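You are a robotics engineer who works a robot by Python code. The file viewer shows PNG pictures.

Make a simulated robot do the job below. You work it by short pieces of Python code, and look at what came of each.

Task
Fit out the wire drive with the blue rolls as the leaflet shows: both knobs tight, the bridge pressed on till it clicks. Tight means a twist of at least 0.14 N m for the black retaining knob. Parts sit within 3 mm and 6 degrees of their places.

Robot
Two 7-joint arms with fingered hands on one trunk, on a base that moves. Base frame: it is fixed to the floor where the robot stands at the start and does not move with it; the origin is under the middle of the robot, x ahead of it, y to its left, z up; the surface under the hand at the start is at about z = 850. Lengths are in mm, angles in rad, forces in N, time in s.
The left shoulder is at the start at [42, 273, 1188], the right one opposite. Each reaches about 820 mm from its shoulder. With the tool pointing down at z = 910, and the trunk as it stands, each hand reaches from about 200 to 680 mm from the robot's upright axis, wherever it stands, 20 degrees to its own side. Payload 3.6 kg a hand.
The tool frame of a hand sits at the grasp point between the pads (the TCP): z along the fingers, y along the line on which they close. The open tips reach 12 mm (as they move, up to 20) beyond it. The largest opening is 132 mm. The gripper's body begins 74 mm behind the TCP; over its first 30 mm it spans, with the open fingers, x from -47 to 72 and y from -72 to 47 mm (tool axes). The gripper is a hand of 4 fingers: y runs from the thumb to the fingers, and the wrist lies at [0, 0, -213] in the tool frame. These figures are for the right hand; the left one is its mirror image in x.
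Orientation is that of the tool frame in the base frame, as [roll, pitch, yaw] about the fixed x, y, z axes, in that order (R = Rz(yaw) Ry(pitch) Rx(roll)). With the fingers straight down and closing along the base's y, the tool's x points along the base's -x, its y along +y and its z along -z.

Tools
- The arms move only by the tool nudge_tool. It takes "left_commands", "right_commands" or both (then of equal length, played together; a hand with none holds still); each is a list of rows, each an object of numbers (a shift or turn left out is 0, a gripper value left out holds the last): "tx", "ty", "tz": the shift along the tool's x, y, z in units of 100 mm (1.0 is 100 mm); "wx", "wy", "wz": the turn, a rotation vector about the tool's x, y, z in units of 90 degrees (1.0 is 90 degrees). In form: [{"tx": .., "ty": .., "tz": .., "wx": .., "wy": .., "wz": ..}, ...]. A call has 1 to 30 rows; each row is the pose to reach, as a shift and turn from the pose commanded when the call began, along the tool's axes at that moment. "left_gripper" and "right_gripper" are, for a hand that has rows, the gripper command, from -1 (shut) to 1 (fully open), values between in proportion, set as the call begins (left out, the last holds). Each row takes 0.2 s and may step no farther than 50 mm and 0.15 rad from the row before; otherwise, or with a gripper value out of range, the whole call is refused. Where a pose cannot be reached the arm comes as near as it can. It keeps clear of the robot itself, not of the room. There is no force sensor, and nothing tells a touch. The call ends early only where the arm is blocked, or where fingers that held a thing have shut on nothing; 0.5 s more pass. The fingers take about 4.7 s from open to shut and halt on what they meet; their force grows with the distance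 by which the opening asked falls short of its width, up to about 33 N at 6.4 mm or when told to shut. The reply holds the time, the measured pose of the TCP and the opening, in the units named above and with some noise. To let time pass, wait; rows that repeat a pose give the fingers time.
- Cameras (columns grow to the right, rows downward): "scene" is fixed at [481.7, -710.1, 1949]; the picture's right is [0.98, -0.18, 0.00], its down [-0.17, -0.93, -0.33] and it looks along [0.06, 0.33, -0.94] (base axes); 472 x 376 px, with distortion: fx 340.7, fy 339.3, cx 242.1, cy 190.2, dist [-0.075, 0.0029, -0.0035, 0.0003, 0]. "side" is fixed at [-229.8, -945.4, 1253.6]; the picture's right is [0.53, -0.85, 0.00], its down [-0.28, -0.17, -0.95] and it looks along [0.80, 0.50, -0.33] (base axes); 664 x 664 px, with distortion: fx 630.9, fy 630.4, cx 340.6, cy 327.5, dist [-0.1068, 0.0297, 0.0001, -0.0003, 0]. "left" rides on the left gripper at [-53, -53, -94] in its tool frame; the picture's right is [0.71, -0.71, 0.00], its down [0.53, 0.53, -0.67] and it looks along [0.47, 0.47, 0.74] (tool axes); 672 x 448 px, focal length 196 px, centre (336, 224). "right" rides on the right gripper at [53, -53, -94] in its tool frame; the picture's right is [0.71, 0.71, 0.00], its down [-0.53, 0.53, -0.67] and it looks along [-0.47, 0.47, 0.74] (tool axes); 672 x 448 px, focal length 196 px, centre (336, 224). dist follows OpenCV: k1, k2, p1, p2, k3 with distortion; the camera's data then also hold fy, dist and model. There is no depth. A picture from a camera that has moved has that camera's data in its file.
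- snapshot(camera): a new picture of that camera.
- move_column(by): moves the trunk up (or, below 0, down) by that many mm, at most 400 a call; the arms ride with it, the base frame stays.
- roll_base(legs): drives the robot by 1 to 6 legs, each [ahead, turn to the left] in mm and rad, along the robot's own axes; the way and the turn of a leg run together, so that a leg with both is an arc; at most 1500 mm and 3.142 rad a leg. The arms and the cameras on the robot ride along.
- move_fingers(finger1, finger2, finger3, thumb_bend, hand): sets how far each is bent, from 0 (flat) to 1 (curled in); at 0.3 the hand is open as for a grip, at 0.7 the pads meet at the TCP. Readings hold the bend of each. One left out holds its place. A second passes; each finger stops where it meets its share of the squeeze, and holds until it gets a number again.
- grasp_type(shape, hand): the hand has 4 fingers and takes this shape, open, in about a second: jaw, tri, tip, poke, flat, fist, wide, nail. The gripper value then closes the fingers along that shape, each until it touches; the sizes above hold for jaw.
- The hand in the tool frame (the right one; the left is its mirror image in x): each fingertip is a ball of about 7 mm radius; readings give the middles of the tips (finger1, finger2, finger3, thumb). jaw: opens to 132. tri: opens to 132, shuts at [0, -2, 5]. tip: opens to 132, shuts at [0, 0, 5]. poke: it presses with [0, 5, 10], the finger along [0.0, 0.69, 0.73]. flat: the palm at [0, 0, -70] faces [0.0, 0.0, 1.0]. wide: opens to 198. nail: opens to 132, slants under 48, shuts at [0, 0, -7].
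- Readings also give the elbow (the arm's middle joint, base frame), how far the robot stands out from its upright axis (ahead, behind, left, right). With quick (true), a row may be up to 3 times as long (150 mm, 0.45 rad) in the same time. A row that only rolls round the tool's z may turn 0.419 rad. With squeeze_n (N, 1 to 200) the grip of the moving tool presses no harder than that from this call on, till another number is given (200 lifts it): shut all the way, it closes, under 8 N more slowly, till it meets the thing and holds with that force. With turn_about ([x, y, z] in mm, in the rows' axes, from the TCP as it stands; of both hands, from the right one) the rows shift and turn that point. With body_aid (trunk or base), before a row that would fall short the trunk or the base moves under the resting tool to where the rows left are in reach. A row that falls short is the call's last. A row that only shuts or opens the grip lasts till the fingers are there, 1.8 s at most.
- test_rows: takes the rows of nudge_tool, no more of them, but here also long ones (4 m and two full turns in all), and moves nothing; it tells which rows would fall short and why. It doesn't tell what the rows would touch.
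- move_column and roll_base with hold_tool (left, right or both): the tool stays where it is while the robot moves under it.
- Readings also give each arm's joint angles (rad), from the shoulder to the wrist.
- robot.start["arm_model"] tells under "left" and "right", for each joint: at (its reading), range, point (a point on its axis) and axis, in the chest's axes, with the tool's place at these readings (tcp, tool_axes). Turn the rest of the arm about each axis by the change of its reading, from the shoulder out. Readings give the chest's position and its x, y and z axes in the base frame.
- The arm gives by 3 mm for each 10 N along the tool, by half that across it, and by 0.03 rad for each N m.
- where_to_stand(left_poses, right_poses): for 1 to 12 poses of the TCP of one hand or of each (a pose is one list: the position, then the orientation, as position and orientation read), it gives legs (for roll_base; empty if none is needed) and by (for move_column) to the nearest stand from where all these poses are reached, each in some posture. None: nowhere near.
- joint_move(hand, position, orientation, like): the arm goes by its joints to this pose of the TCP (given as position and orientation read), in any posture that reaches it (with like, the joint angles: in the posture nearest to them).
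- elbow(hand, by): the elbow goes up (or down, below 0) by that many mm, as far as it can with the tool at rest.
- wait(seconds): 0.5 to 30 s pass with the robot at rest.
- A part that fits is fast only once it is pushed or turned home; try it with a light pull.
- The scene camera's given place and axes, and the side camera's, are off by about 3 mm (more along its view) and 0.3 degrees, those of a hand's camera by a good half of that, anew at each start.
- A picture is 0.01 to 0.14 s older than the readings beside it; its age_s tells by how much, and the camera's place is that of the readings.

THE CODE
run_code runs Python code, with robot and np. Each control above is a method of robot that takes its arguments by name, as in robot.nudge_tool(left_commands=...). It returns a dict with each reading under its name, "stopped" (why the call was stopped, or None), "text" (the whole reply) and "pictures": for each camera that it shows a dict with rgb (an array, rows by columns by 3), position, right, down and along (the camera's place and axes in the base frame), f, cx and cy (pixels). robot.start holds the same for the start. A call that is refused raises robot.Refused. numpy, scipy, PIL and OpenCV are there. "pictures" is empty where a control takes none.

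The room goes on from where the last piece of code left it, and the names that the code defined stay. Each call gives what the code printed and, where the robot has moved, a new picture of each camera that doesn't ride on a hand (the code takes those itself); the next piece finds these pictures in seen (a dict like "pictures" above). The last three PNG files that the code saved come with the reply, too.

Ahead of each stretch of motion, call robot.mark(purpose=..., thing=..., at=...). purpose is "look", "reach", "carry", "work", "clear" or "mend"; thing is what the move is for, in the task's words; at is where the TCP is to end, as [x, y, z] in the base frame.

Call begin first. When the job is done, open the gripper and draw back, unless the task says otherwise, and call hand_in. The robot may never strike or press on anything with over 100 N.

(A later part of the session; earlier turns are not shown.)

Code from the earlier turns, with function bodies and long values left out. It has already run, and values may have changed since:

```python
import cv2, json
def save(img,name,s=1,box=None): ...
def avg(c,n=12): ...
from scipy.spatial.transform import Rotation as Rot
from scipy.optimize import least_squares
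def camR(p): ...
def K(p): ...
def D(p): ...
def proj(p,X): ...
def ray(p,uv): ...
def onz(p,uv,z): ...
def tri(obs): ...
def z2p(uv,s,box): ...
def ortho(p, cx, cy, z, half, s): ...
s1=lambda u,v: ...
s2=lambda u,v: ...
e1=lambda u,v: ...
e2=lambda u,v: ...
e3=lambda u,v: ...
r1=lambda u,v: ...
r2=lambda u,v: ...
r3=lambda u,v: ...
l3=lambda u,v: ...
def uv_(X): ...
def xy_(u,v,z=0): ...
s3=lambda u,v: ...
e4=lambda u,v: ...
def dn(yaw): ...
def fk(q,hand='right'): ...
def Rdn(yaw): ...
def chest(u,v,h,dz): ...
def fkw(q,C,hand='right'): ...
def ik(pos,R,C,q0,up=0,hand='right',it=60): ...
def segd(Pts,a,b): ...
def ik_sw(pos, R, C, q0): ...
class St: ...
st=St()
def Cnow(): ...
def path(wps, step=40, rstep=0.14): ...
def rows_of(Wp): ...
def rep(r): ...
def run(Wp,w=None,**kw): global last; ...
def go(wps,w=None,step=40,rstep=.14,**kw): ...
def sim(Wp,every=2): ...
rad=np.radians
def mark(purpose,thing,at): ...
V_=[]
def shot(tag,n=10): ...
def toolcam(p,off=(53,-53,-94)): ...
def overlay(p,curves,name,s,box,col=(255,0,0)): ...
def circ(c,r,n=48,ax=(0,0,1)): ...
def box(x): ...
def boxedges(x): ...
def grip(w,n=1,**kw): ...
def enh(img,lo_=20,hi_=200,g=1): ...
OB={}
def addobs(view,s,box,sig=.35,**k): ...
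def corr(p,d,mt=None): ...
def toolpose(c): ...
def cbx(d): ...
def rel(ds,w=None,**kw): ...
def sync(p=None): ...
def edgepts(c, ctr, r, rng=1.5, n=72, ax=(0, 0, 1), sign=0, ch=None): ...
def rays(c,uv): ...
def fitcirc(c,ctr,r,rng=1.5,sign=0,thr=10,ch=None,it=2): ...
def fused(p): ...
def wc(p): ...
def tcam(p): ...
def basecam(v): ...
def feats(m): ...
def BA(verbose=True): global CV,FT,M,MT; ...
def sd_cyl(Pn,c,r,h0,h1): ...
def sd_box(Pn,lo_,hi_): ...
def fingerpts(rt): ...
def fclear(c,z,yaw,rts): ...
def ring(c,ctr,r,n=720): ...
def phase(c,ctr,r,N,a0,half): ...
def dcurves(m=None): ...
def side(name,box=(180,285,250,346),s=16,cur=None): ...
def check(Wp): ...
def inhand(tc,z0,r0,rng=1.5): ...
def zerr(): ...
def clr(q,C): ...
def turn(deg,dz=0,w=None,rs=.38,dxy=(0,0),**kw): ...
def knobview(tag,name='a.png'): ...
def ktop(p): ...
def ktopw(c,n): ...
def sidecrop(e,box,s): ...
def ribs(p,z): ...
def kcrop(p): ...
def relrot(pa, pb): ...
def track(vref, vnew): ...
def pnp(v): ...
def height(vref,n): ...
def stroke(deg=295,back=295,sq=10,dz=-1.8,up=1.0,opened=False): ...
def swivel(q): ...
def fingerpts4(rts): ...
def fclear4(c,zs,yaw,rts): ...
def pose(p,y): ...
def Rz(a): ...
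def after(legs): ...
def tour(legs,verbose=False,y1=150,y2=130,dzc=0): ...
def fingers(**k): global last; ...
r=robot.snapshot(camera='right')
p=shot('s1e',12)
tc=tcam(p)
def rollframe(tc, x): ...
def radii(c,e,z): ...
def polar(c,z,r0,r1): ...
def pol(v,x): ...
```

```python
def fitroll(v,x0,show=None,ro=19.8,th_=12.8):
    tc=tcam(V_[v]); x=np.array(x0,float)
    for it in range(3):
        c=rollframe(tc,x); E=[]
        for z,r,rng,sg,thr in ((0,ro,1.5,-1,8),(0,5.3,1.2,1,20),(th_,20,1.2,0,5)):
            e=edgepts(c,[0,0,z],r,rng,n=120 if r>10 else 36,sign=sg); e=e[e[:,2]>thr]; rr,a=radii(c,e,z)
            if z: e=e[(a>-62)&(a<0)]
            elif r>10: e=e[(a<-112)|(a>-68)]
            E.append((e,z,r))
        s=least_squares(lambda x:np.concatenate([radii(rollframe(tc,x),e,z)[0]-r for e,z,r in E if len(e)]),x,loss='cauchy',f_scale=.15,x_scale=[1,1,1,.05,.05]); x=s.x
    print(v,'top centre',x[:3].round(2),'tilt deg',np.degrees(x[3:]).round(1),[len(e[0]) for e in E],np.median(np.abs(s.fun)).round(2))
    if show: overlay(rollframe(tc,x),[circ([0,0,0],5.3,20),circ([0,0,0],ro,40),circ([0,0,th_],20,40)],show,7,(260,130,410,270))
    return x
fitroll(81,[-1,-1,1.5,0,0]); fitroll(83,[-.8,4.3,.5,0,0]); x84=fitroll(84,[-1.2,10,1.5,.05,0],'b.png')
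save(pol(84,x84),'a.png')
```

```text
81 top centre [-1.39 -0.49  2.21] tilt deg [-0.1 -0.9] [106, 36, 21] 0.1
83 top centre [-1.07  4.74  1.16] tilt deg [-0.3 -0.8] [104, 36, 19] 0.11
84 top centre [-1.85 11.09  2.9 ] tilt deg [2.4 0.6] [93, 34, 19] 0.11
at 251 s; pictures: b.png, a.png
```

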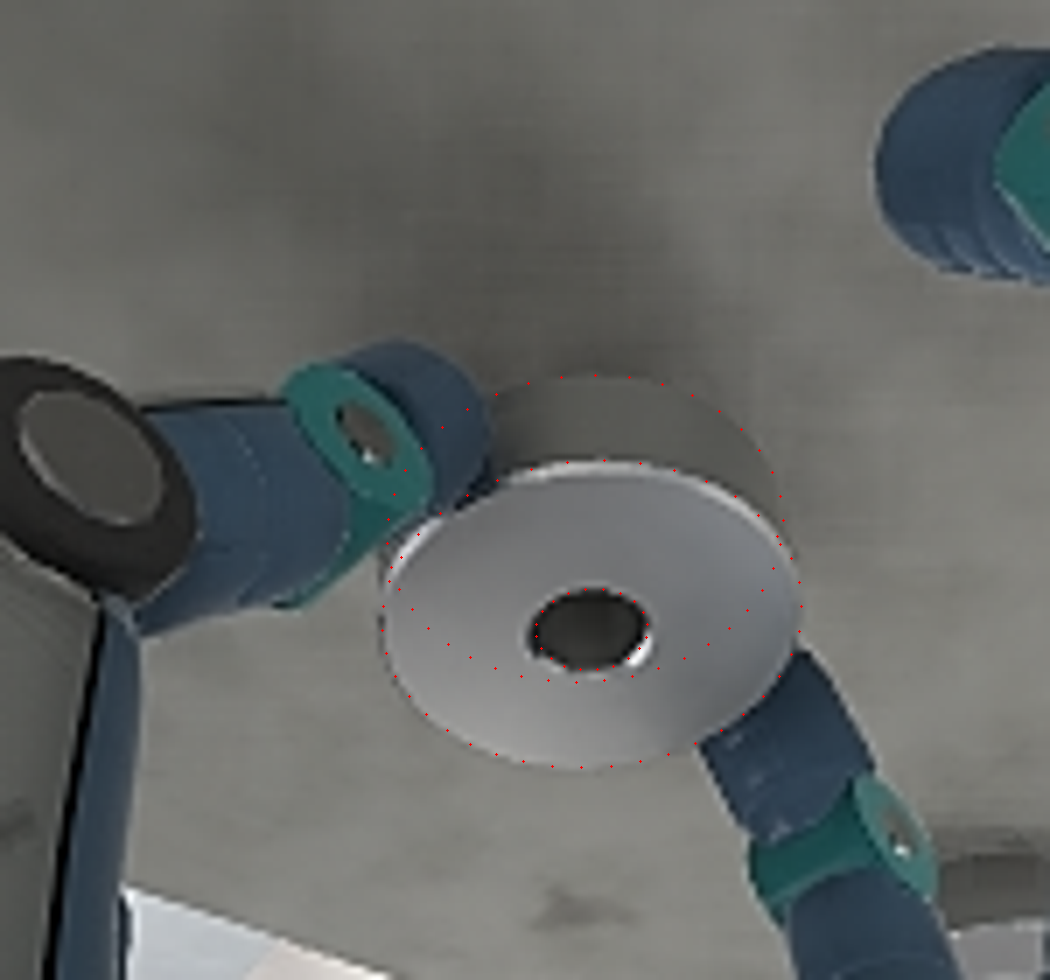

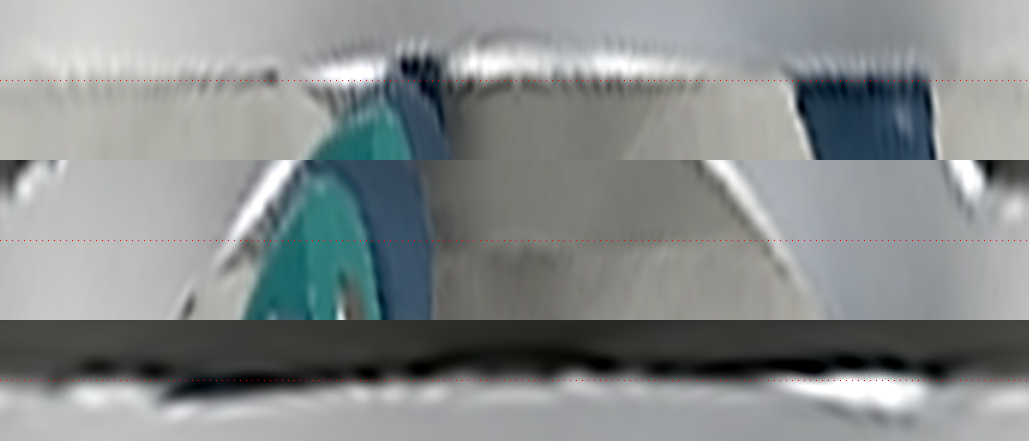

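```python
for y in (156,159,162,165,168):
    off=Rdn(rad(y)-M['psi'])@[-.8,10,0]; print(y,fclear4((20.6-off[0],35.9-off[1]),np.arange(23,60,3),rad(y),(48,41,76,21)))
Y=162; hb=np.array([-1.1,10,15.]); tgt=FT['pinL']+[0,0,27]-Rdn(rad(Y))@hb; print(tgt,uv_(tgt))
Wp=path([(xy_(540,-320,935),rad(152)),(xy_(580,-150,982),rad(158)),(xy_(599,-20,980),rad(161)),(tgt,rad(Y))],step=42); print(len(Wp)); sim(Wp,2)
```

```text
156 [(32.0, 'colL'), (1.8, 'brass'), (2.6, 'knobL'), (10.0, 'blkL')]
159 [(32.0, 'colL'), (4.2, 'brass'), (1.2, 'knobL'), (8.2, 'blkL')]
162 [(32.0, 'colL'), (6.6, 'brass'), (-0.0, 'knobL'), (6.5, 'blkL')]
165 [(32.0, 'colL'), (8.4, 'sock'), (-1.0, 'knobL'), (4.7, 'blkL')]
168 [(32.0, 'colL'), (9.8, 'sock'), (-1.6, 'knobL'), (3.1, 'blkL')]
[ 585.554 -141.721  970.518] [601.744  29.371 970.518]
13
0 [ 528. -378.  902.] [ 1.07  1.06 -2.07  2.27 -2.51  0.96  0.92] 0.0 elb [ 655. -561. 1300.] {'fore': 205, 'wrist': 197, 'elb': 251, 'hand': 109, 'cam': 116}
2 [ 540. -318.  936.] [ 1.21  0.95 -1.99  2.27 -2.29  1.01  0.89] 0.0 elb [ 673. -512. 1318.] {'fore': 190, 'wrist': 202, 'elb': 236, 'hand': 114, 'cam': 123}
4 [ 558. -247.  963.] [ 1.34  0.8  -1.9   2.15 -2.05  1.03  0.8 ] 0.0 elb [ 682. -454. 1336.] {'fore': 184, 'wrist': 201, 'elb': 212, 'hand': 112, 'cam': 123}
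6 [ 575. -173.  981.] [ 1.42  0.64 -1.83  1.94 -1.85  1.04  0.65] 0.0 elb [ 678. -397. 1346.] {'fore': 190, 'wrist': 194, 'elb': 199, 'hand': 106, 'cam': 118}
8 [589. -96. 982.] [ 1.44  0.45 -1.76  1.64 -1.7   1.07  0.48] 0.0 elb [ 661. -338. 1336.] {'fore': 189, 'wrist': 182, 'elb': 193, 'hand': 94, 'cam': 108}
10 [599. -18. 980.] [ 1.45  0.22 -1.7   1.26 -1.58  1.12  0.27] 0.0 elb [ 628. -278. 1317.] {'fore': 185, 'wrist': 173, 'elb': 202, 'hand': 85, 'cam': 101}
12 [602.  29. 971.] [ 1.43  0.03 -1.67  0.92 -1.53  1.16  0.09] 0.0 elb [ 589. -237. 1297.] {'fore': 178, 'wrist': 167, 'elb': 220, 'hand': 78, 'cam': 96}
every row is in reach
right fingertips at the last pose, as now bent (base frame): [[633.0, -159.0, 964.0], [577.0, -176.0, 962.0], [515.0, -120.0, 966.0], [592.0, -130.0, 964.0]]
at 251 s; pictures: scene, side
```

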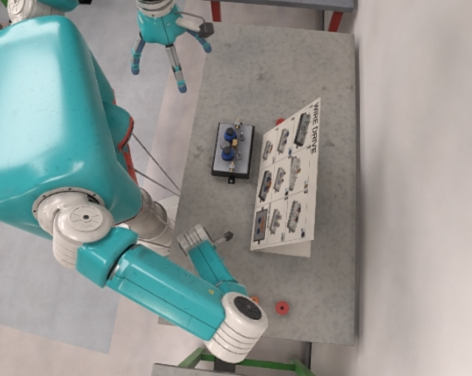

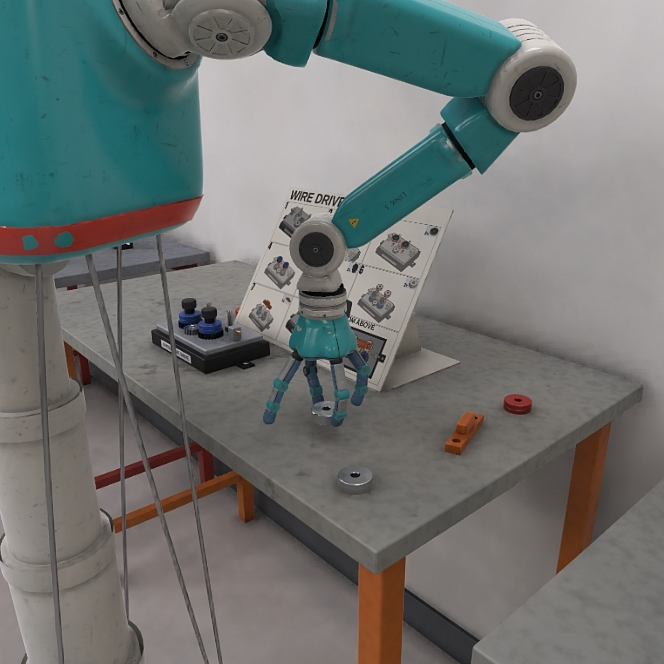

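```python
tp,tR=toolpose(wc(V_[84]))
for nm,q,yy in (('PIP3',(230,215),8),('DIP3',(148,425),7),('tip3',(85,537),0),('prox3',(350,10),0),('PIP1',(1052,55),8),('DIP1',(1037,252),7),('tip1',(965,358),0)):
    o,d=ray(CV['E'],z2p(q,10,(260,365,380,440))); o=tR.T@(o-tp); d=tR.T@d; print(nm,(o+d*(yy-o[1])/d[1]).round(1))
```

```text
PIP3 [-60.    8.  -42.2]
DIP3 [-71.5   7.  -15.6]
tip3 [-77.9   0.    1.6]
prox3 [-39.8   0.  -62.8]
PIP1 [ 56.8   8.  -40.9]
DIP1 [ 55.5   7.  -12.4]
tip1 [48.6  0.   4.6]
at 251 s; pictures: none, as the robot has not moved
```

```python
sync()
tgt[2]=960
Wp=path([(xy_(540,-320,935),rad(152)),(xy_(580,-150,978),rad(158)),(xy_(599,-15,974),rad(161)),(tgt,rad(Y))],step=40)
run(Wp)
p=shot('sL1',12); x85=fitroll(len(V_)-1,x84); c=wc(p); print(toolpose(c)[0])
overlay(c,dcurves(),'a.png',5,(200,20,480,280))
```

```text
sync [ 1.7 -2.5  0.1]
t 253.7 stop None | cmd uv [601.7  29.4 960. ] yaw 162.0 | err [-1.2  1.9  1.5] rot mrad [ 3.  3. -2.] | w 34.6
   q [1.398, 0.014, -1.651, 0.89, -1.557, 1.164, 0.077] elbow [ 586. -238. 1290.] chest z 1356.6 tips [[48.2, 0.7, 5.2], [0.4, 35.0, 7.6], [-76.4, 0.3, 4.0], [0.1, -13.2, 5.8]]
view 85 cam in read tool [ 54.1 -52.1 -94.7] in cmd tool [ 52.8 -53.4 -96.1]
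85 top centre [-1.17 10.3   1.24] tilt deg [3.7 2. ] [90, 36, 21] 0.15
[ 584.551 -140.485  961.668]
at 254 s; pictures: scene, side, a.png
```

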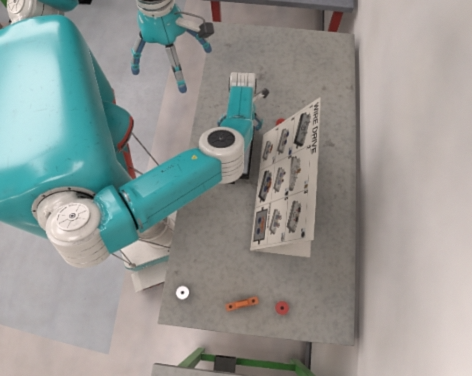

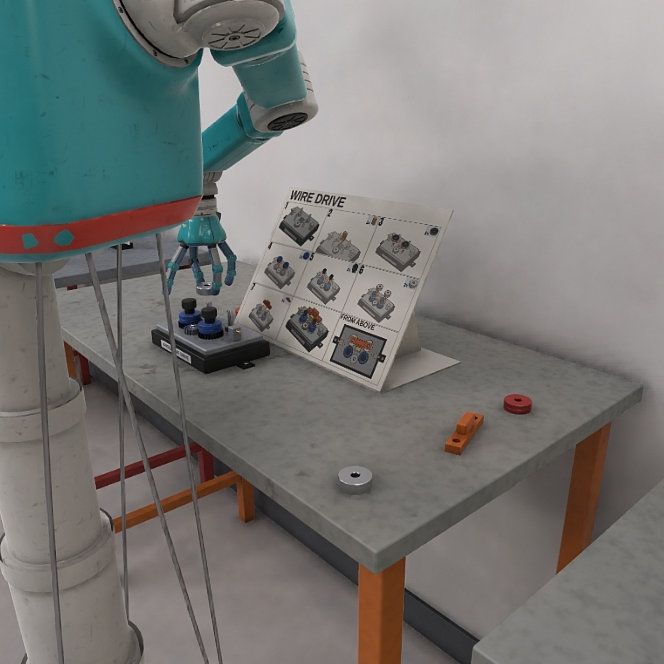

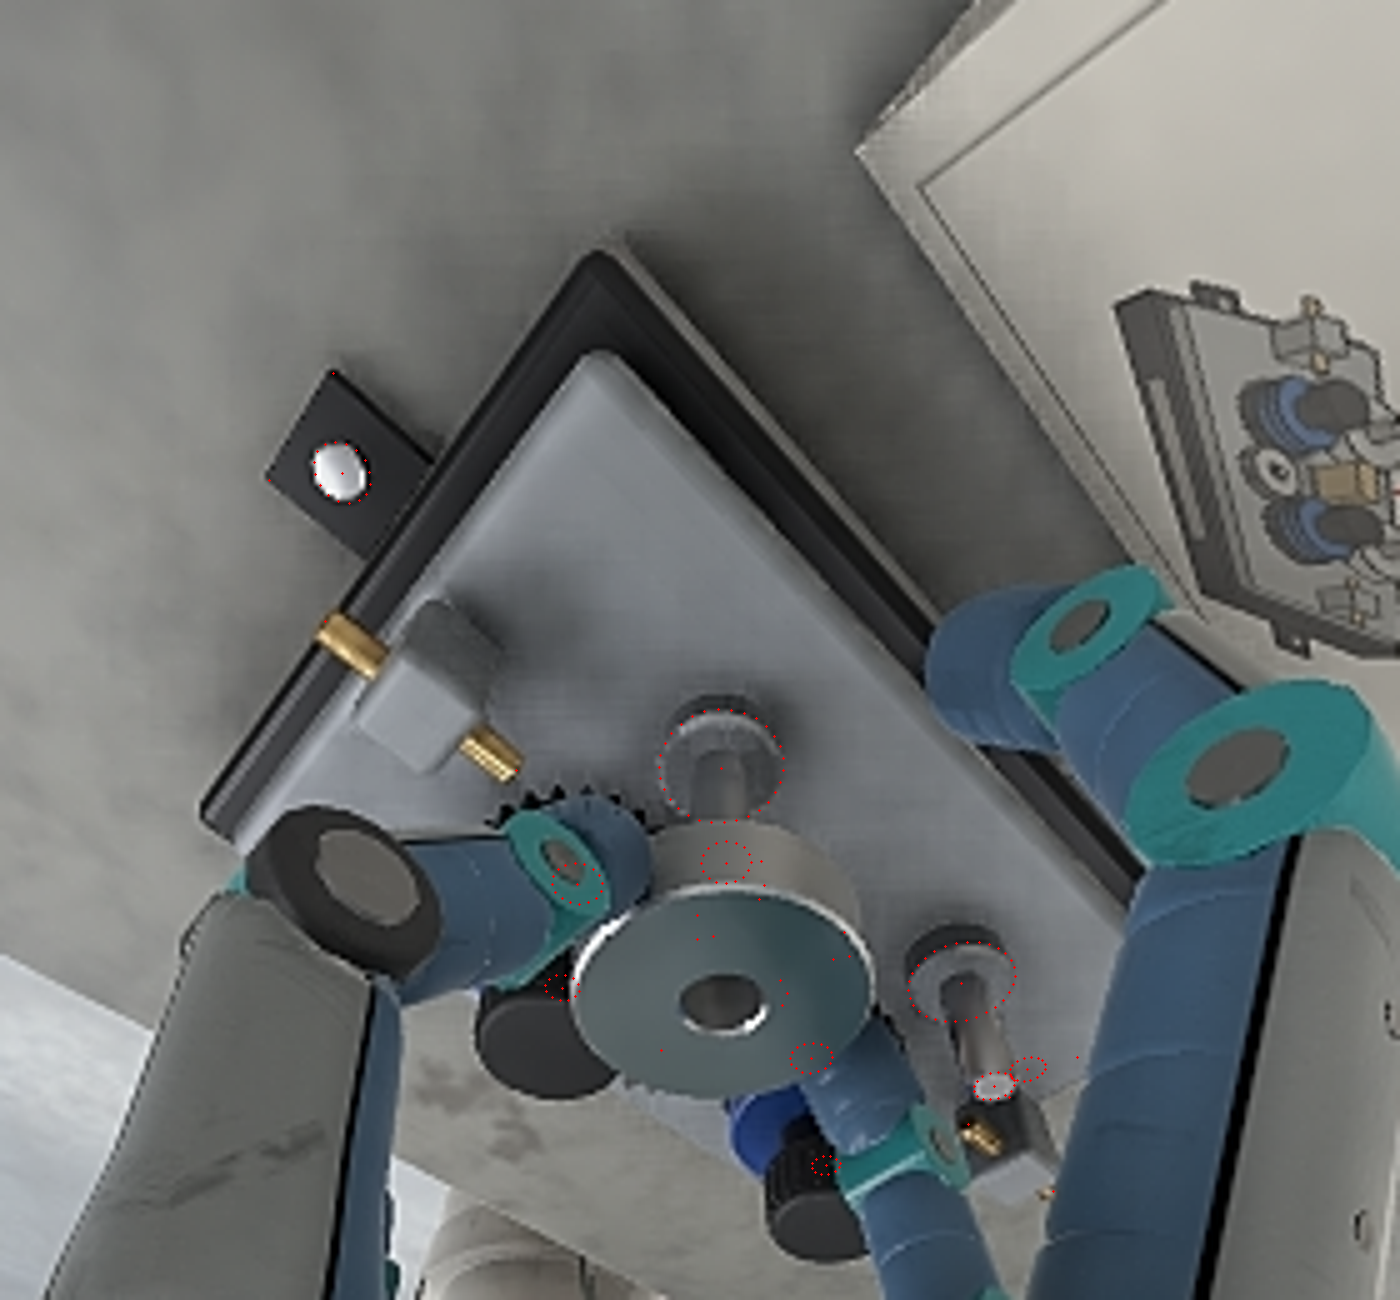

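```python
addobs(85,5,(200,20,480,280),boltL=(339,472),lugFL=(332,370),lugNL=(266,476),noL=(324,627),niL=(513,768),colL=(720,766),pinR=(993,1086),colR=(962,980))
BA(False); tp,tR=toolpose(CV[85]); print(tp,Rot.from_matrix(tR@st.R.T).as_rotvec()*1000)
print('pin in tool',tR.T@(FT['pinL']-tp))
x85=fitroll(85,x84,'b.png'); save(np.vstack([pol(84,x84),pol(85,x85)]),'a.png')
side('c.png',(160,255,250,346),12)
```

```text
[ 584.387 -140.83   961.592] [ 2.007  4.284 -1.801]
pin in tool [ 0.457 10.473 33.07 ]
85 top centre [-1.16 10.3   1.23] tilt deg [3.7 2.1] [90, 36, 21] 0.15
at 254 s; pictures: b.png, a.png, c.png
```

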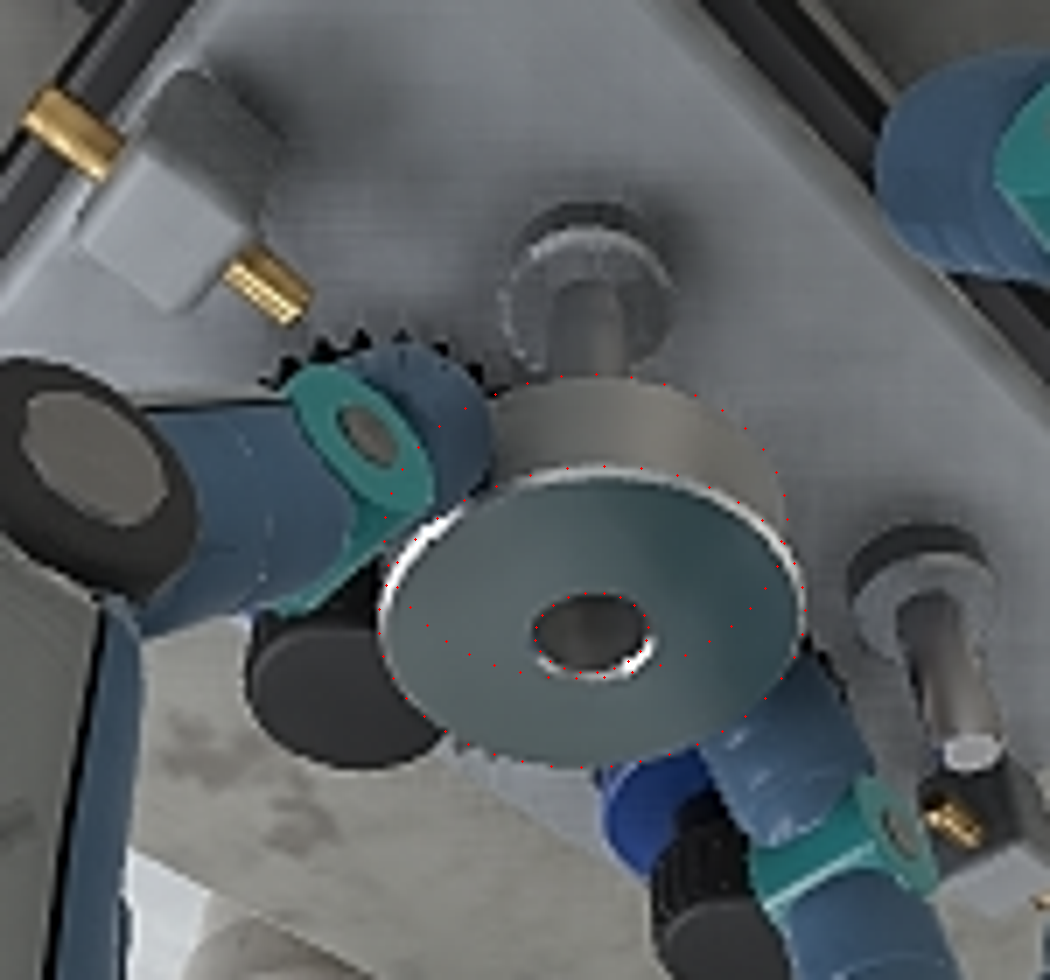

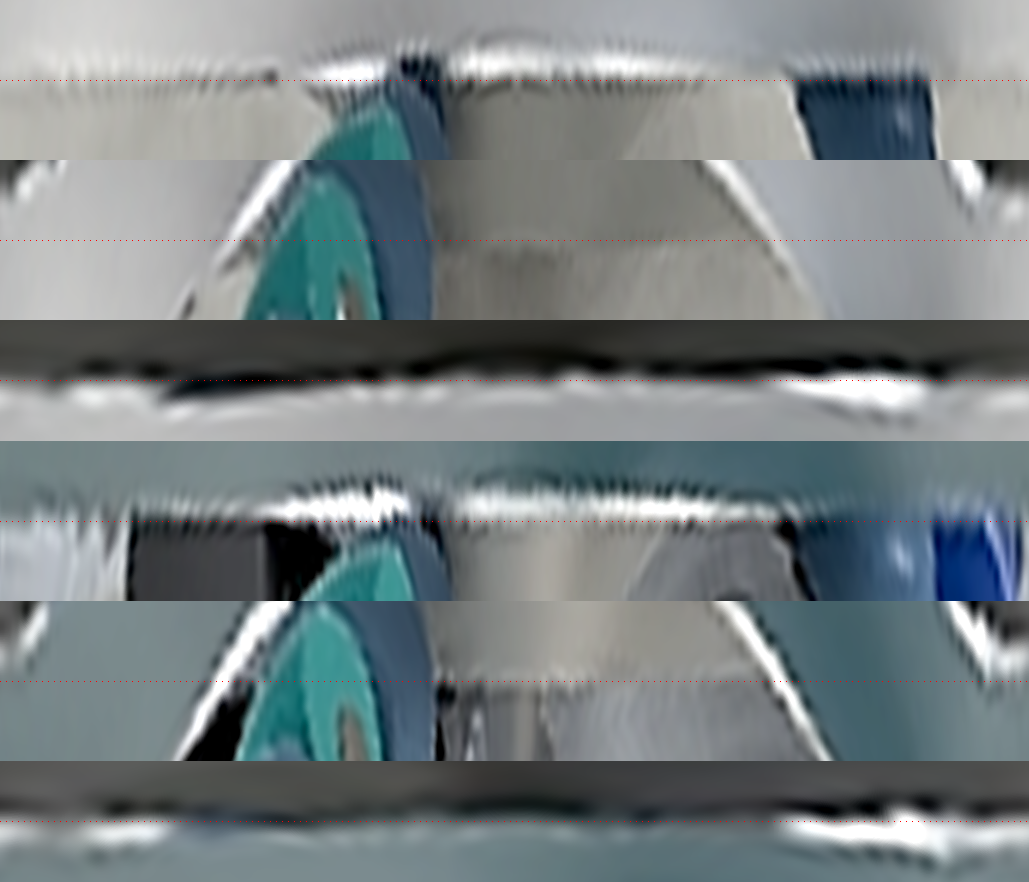

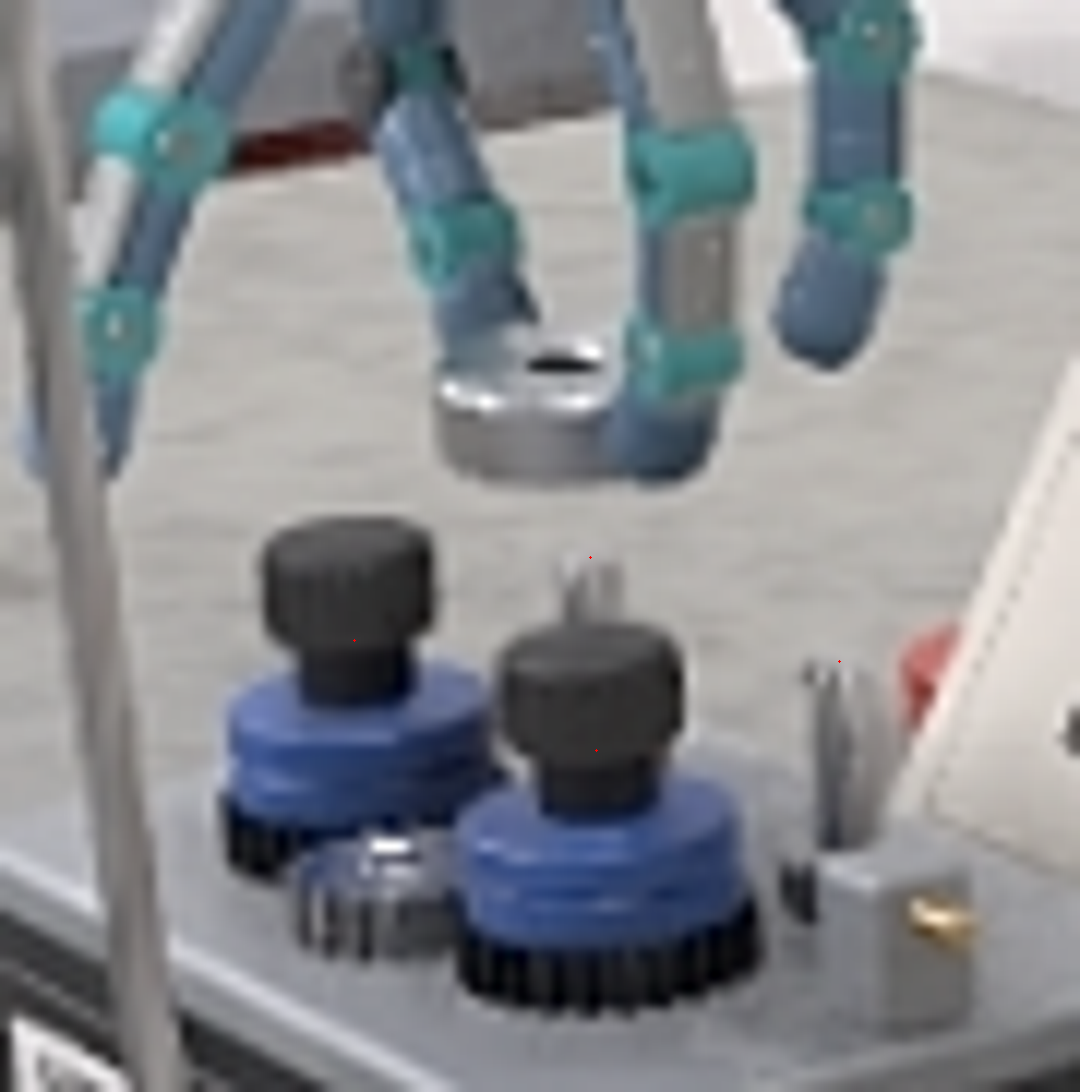

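```python
hb=np.array([-.75,10.05,14.6]); st.p=tp.copy(); d=FT['pinL']+[0,0,-3]-(tp+tR@hb); print(d)
rel([d*[.6,.6,.2],d*[1,1,.5],d*[1,1,.72],d*[1,1,.87],d])
p=shot('sL2',12); v=len(V_)-1; x86=fitroll(v,x85,'b.png'); track(85,v); c=pnp(v); del OB[v]; tp2,tR2=toolpose(c); print(tp2-st.p,'pin in tool',tR2.T@(FT['pinL']-tp2))
side('c.png',(160,255,250,346),12)
```

```text
[  0.937  -0.74  -21.476]
t 254.9 stop None | cmd uv [601.5  29.5 940.1] yaw 162.0 | err [ 1.5  0.4 -3.2] rot mrad [ 2.  2. -2.] | w 34.3
   q [1.353, -0.033, -1.665, 0.791, -1.566, 1.138, 0.023] elbow [ 573. -233. 1274.] chest z 1356.6 tips [[48.2, 0.7, 5.2], [0.4, 35.0, 7.6], [-76.4, 0.3, 4.0], [0.1, -13.2, 5.8]]
view 86 cam in read tool [ 53.2 -53.1 -96.2] in cmd tool [ 54.9 -53.7 -92.9]
86 top centre [-1.29 11.51  1.71] tilt deg [ 3.3 -3.4] [101, 36, 20] 0.11
[ 1.269  0.432 -0.934] pin in tool [-1.844 10.863 10.659]
at 255 s; pictures: scene, side, b.png, c.png
```

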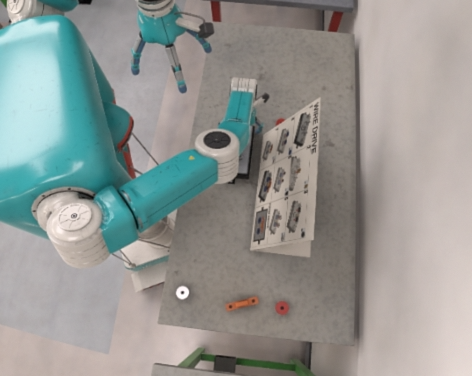

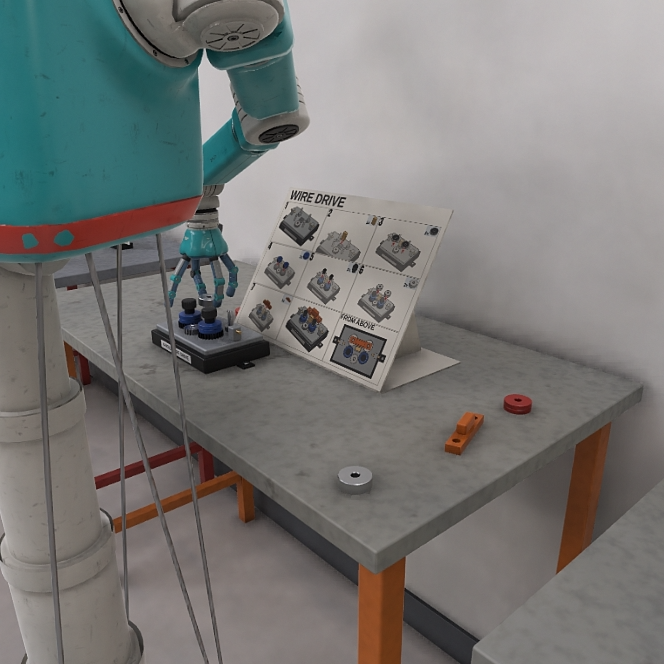

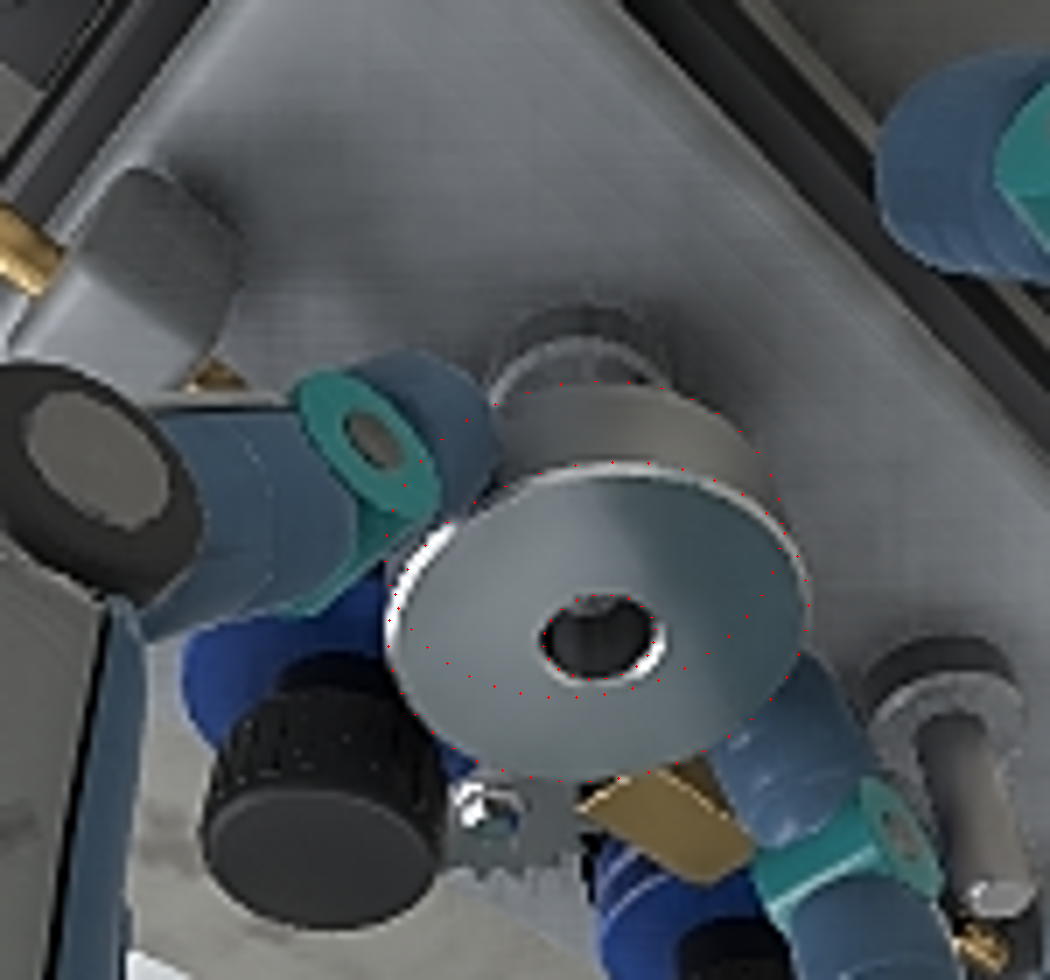

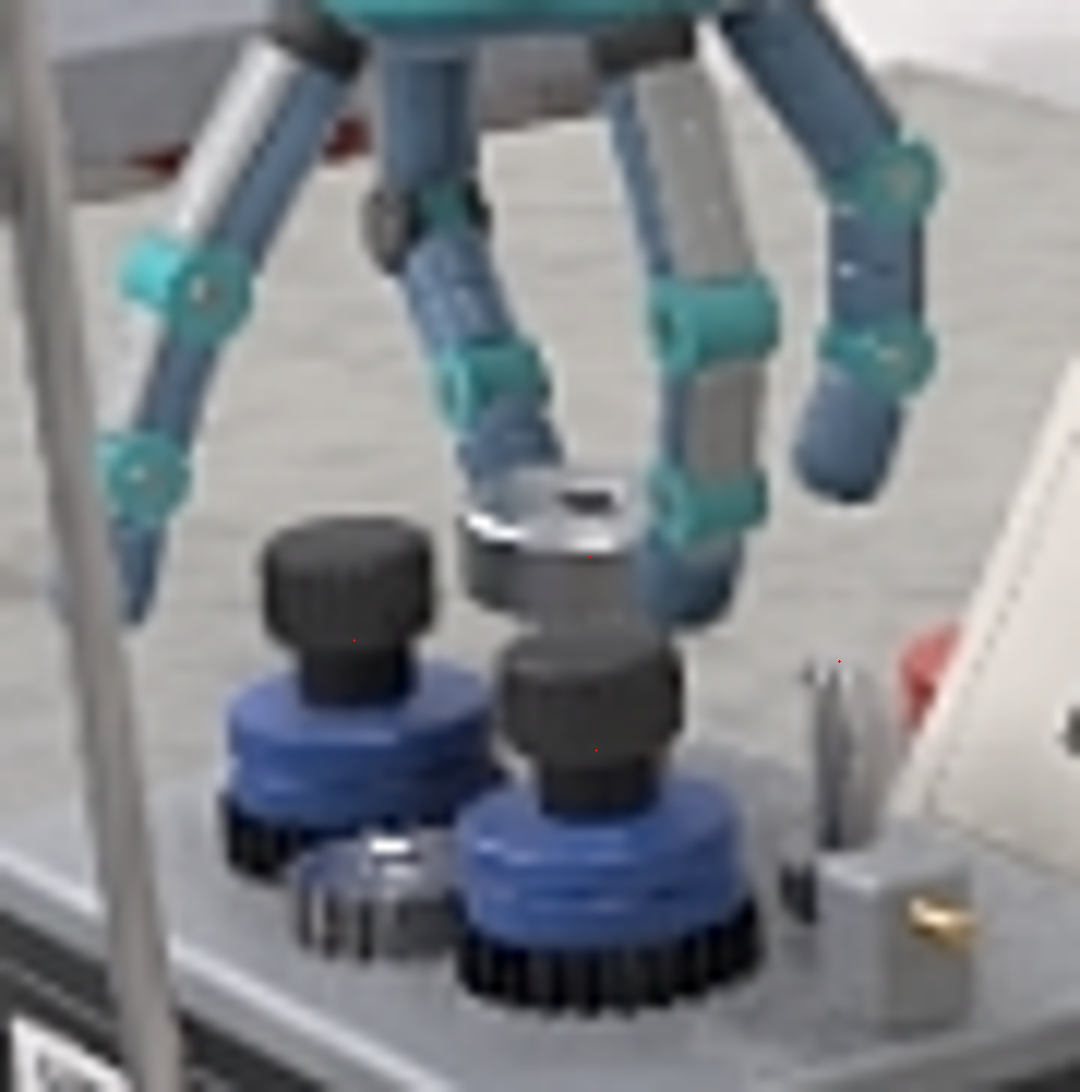

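```python
st.p=tp2.copy(); e=tR2@np.array([-.8,.3,0]); e[2]=0
rel([e+[0,0,-2],e+[0,0,-6],e+[0,0,-10],e+[0,0,-13]])
z=zerr()
if z<1.5:
    rel([(0,0,-4),(0,0,-8),(0,0,-11),(0,0,-12.3)])
p=shot('sL3',12); v=len(V_)-1; x87=fitroll(v,x86,'b.png'); tp3,tR3=toolpose(wc(p)); print(tp3,tp3-st.p,'pin in tool',tR3.T@(FT['pinL']-tp3),'roll top',(tp3+tR3@x87[:3]))
side('c.png',(160,255,250,346),12)
```

```text
t 256.0 stop None | cmd uv [601.8  29.9 926.2] yaw 162.0 | err [ 1.  -0.4 -1.9] rot mrad [ 4.  2. -2.] | w 34.3
   q [1.328, -0.058, -1.674, 0.745, -1.571, 1.122, 0.003] elbow [ 565. -236. 1264.] chest z 1356.6 tips [[48.2, 0.7, 5.2], [0.4, 35.0, 7.6], [-76.4, 0.3, 4.0], [0.1, -13.2, 5.8]]
zerr [ 0.7 -0.5 -1.3]
t 257.3 stop None | cmd uv [601.8  29.9 913.9] yaw 162.0 | err [ 0.3 -2.4 -1. ] rot mrad [-2.  5. -2.] | w 36.2
   q [1.302, -0.089, -1.681, 0.681, -1.571, 1.115, -0.031] elbow [ 558. -229. 1254.] chest z 1355.6 tips [[48.2, 0.7, 5.2], [-0.5, 32.0, 7.2], [-76.4, 0.3, 4.0], [0.3, -18.4, 4.2]]
view 87 cam in read tool [ 53.9 -52.4 -95.6] in cmd tool [ 55.4 -50.5 -94.2]
87 top centre [-1.37  7.34 -0.78] tilt deg [-0.  -0.5] [104, 24, 21] 0.14
[ 586.118 -144.126  913.514] [ 0.378 -2.951 -0.367] pin in tool [ -2.429   7.93  -14.953] roll top [ 582.536 -150.67   914.335]
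at 257 s; pictures: scene, side, b.png, c.png
```

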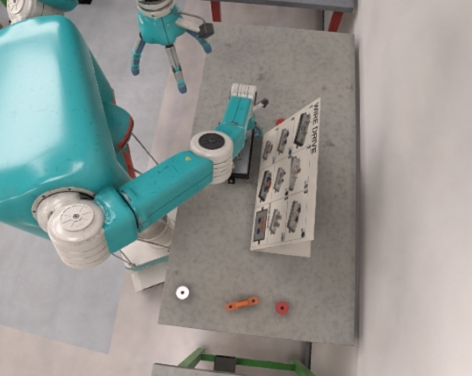

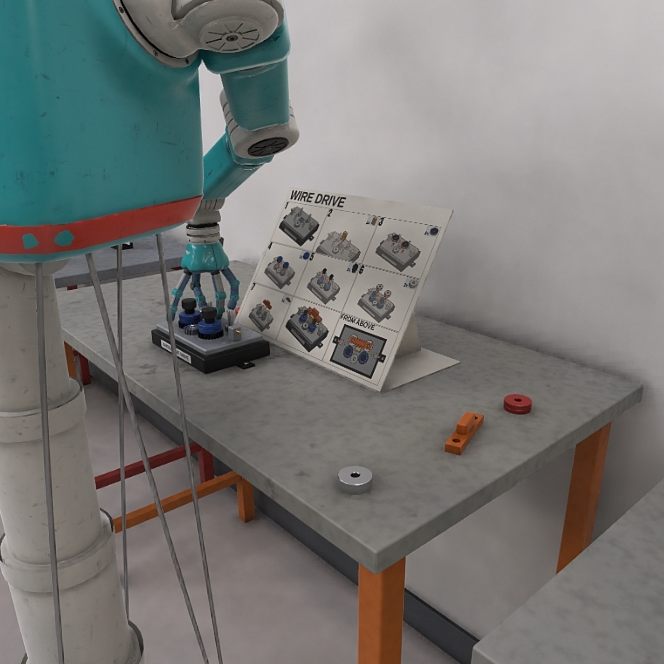

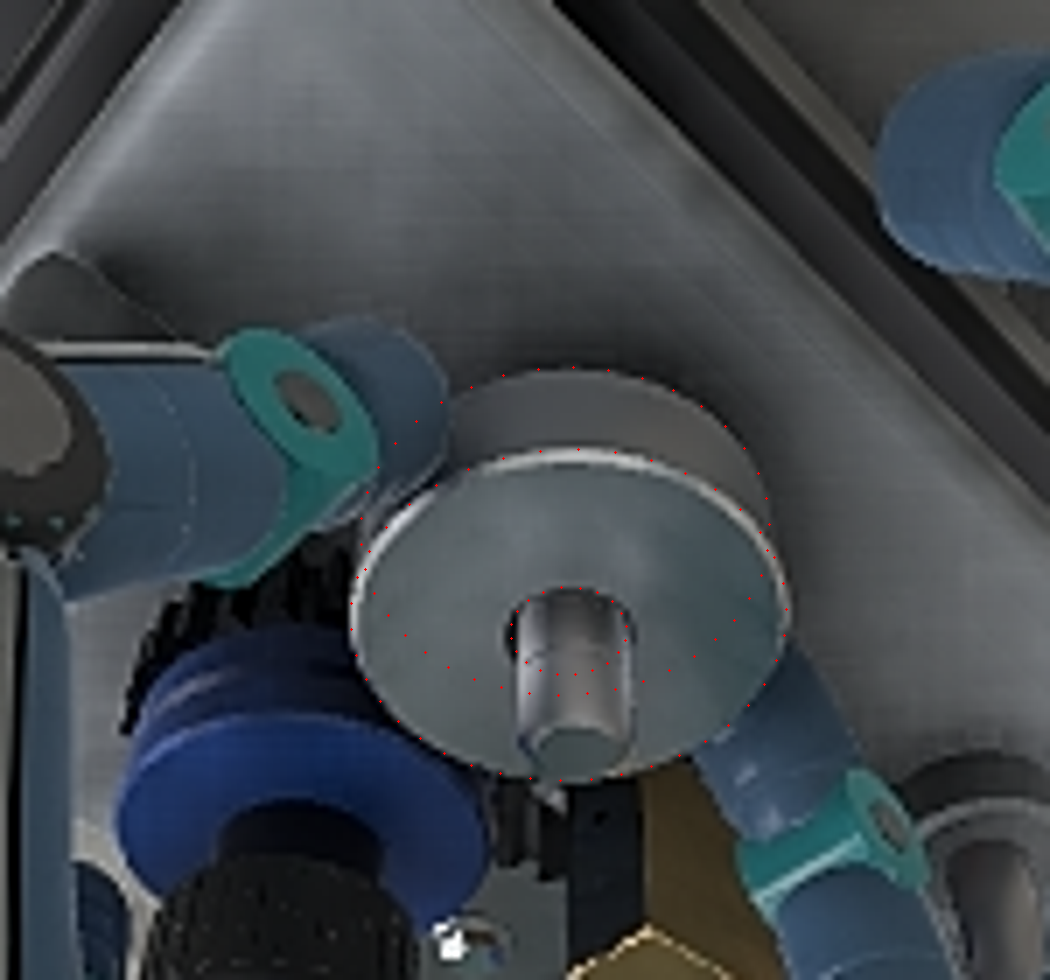

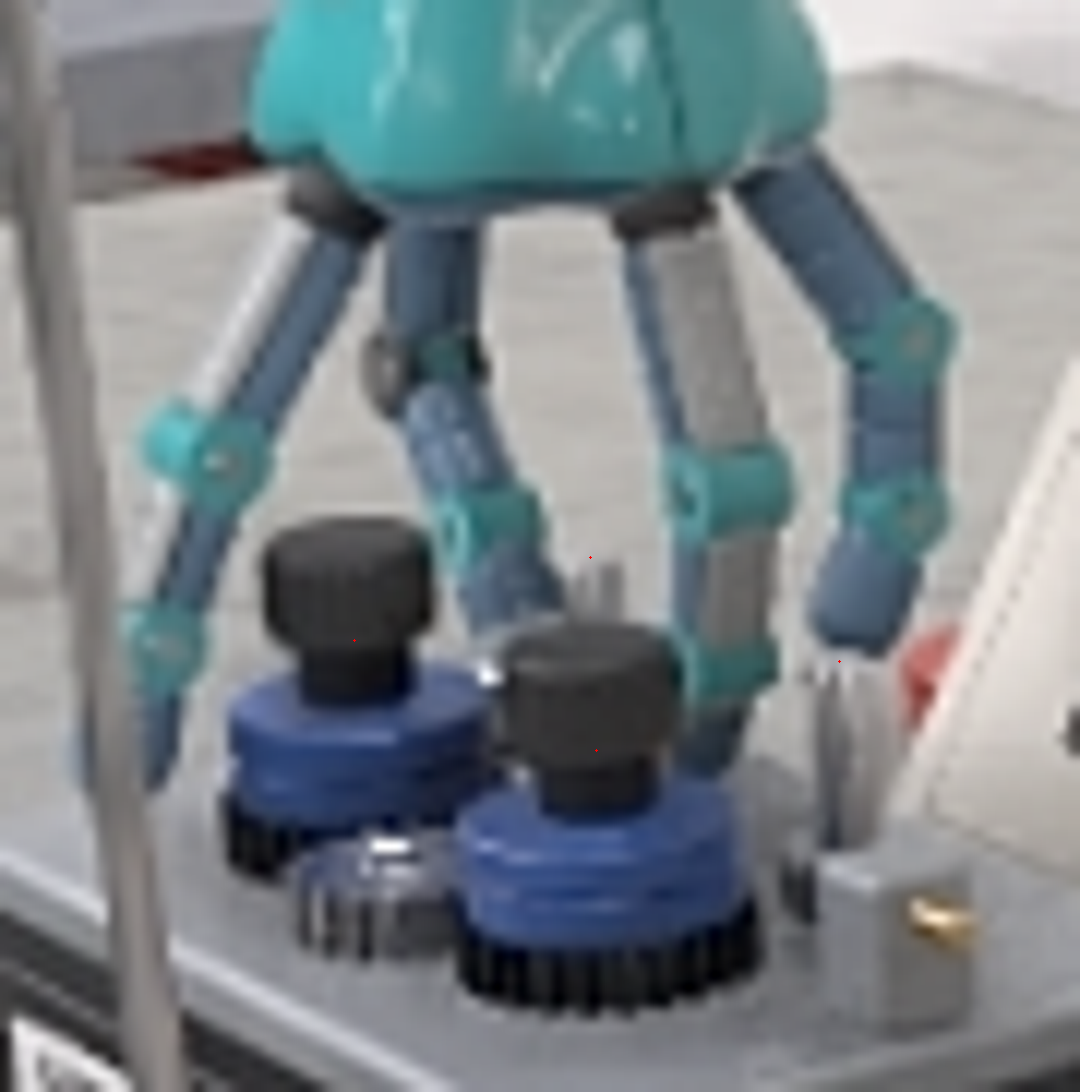

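```python
mark('clear','silver pressure roll',st.p+[0,0,55])
fingers(finger2=.50,thumb_bend=.585)
p=shot('sL4',8); x88=fitroll(len(V_)-1,x87,'b.png'); tp3,tR3=toolpose(wc(p)); print('roll top',(tp3+tR3@x88[:3]))
sync()
tgt=np.r_[FT['sil2'][:2]+[-1,-.5],890]
for Y2 in (135,160):
    Wp=path([(st.p+[0,0,25],st.yaw),(st.p+[0,0,48],st.yaw),(xy_(598,-30,976),st.yaw),(xy_(580,-160,972),rad(160)),(xy_(530,-380,925),rad((160+Y2)/2)),(tgt,rad(Y2))],step=44); print(len(Wp)); sim(Wp,2)
```

```text
t 258.5 stop None | cmd uv [601.8  29.9 913.9] yaw 162.0 | err [-0.7 -0.2 -1.7] rot mrad [ 3.  3. -1.] | w 39.6
   q [1.3, -0.094, -1.679, 0.672, -1.573, 1.108, -0.035] elbow [ 555. -229. 1255.] chest z 1356.2 tips [[48.2, 0.7, 5.2], [0.1, 38.5, 6.3], [-76.4, 0.3, 4.0], [-1.0, -26.8, 5.4]]
   bend [0.45, 0.5, 0.26, 0.58] fingers
view 88 cam in read tool [ 54.  -53.6 -93.7] in cmd tool [ 53.8 -53.  -91.9]
88 top centre [-0.94  9.98 -1.11] tilt deg [ 0.2 -0.8] [57, 15, 12] 0.11
roll top [ 581.397 -150.545  912.945]
sync [-0.5 -0.2 -1.9]
16
0 [601.  30. 931.] [ 1.34 -0.05 -1.67  0.77 -1.57  1.13  0.01] 0.0 elb [ 568. -230. 1268.] {'fore': 159, 'wrist': 148, 'elb': 224, 'hand': 59, 'cam': 77}
2 [599. -15. 975.] [ 1.42  0.21 -1.68  1.23 -1.6   1.14  0.23] 0.0 elb [ 624. -276. 1310.] {'fore': 183, 'wrist': 171, 'elb': 200, 'hand': 82, 'cam': 99}
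4 [ 590. -100.  975.] [ 1.42  0.46 -1.76  1.64 -1.72  1.07  0.44] 0.0 elb [ 661. -343. 1329.] {'fore': 184, 'wrist': 178, 'elb': 189, 'hand': 90, 'cam': 106}
6 [ 576. -185.  970.] [ 1.39  0.66 -1.84  1.95 -1.89  1.03  0.63] 0.0 elb [ 679. -406. 1339.] {'fore': 184, 'wrist': 188, 'elb': 197, 'hand': 100, 'cam': 114}
8 [ 559. -268.  954.] [ 1.31  0.85 -1.94  2.17 -2.11  1.    0.79] 0.0 elb [ 680. -471. 1334.] {'fore': 182, 'wrist': 195, 'elb': 221, 'hand': 106, 'cam': 118}
10 [ 539. -349.  933.] [ 1.18  1.03 -2.03  2.3  -2.37  0.99  0.91] 0.0 elb [ 666. -541. 1322.] {'fore': 202, 'wrist': 202, 'elb': 254, 'hand': 113, 'cam': 120}
12 [ 512. -428.  913.] [ 1.    1.22 -2.11  2.37 -2.64  0.94  1.  ] 0.0 elb [ 634. -610. 1316.] {'fore': 235, 'wrist': 223, 'elb': 298, 'hand': 139, 'cam': 134}
14 [ 481. -497.  895.] [ 0.72  1.39 -2.04  2.36 -2.86  0.88  1.04] 0.0 elb [ 586. -672. 1313.] {'fore': 275, 'wrist': 265, 'elb': 358, 'hand': 187, 'cam': 179}
15 [ 473. -513.  890.] [ 0.48  1.46 -1.82  2.35 -2.86  0.87  0.95] 0.0 elb [ 554. -700. 1309.] {'fore': 287, 'wrist': 277, 'elb': 393, 'hand': 202, 'cam': 193}
every row is in reach
right fingertips at the last pose, as now bent (base frame): [[342.0, -660.0, 885.0], [281.0, -654.0, 885.0], [255.0, -572.0, 887.0], [327.0, -607.0, 886.0]]
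16
0 [601.  30. 931.] [ 1.34 -0.05 -1.67  0.77 -1.57  1.13  0.01] 0.0 elb [ 568. -230. 1268.] {'fore': 159, 'wrist': 148, 'elb': 224, 'hand': 59, 'cam': 77}
2 [599. -15. 975.] [ 1.42  0.21 -1.68  1.23 -1.6   1.14  0.23] 0.0 elb [ 624. -276. 1310.] {'fore': 183, 'wrist': 171, 'elb': 200, 'hand': 82, 'cam': 99}
4 [ 590. -100.  975.] [ 1.42  0.46 -1.76  1.64 -1.72  1.07  0.45] 0.0 elb [ 661. -343. 1329.] {'fore': 184, 'wrist': 178, 'elb': 189, 'hand': 90, 'cam': 106}
6 [ 576. -185.  970.] [ 1.39  0.66 -1.85  1.95 -1.89  1.03  0.61] 0.0 elb [ 679. -406. 1339.] {'fore': 184, 'wrist': 188, 'elb': 197, 'hand': 100, 'cam': 115}
8 [ 559. -268.  954.] [ 1.32  0.85 -1.95  2.17 -2.11  1.    0.71] 0.0 elb [ 681. -469. 1336.] {'fore': 183, 'wrist': 195, 'elb': 222, 'hand': 106, 'cam': 121}
10 [ 539. -349.  933.] [ 1.2   1.02 -2.06  2.3  -2.37  0.97  0.76] 0.0 elb [ 668. -535. 1327.] {'fore': 201, 'wrist': 202, 'elb': 253, 'hand': 113, 'cam': 128}
12 [ 512. -428.  913.] [ 1.05  1.2  -2.17  2.37 -2.66  0.92  0.77] 0.0 elb [ 640. -600. 1320.] {'fore': 235, 'wrist': 223, 'elb': 291, 'hand': 139, 'cam': 142}
14 [ 481. -497.  895.] [ 0.72  1.39 -2.04  2.36 -2.86  0.88  0.64] 0.0 elb [ 586. -672. 1313.] {'fore': 275, 'wrist': 265, 'elb': 358, 'hand': 187, 'cam': 177}
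15 [ 473. -513.  890.] [ 0.48  1.46 -1.82  2.35 -2.86  0.87  0.51] 0.0 elb [ 554. -700. 1309.] {'fore': 287, 'wrist': 277, 'elb': 393, 'hand': 202, 'cam': 189}
every row is in reach
right fingertips at the last pose, as now bent (base frame): [[353.0, -643.0, 885.0], [295.0, -663.0, 885.0], [237.0, -600.0, 887.0], [318.0, -601.0, 886.0]]
at 259 s; pictures: scene, side, b.png
```

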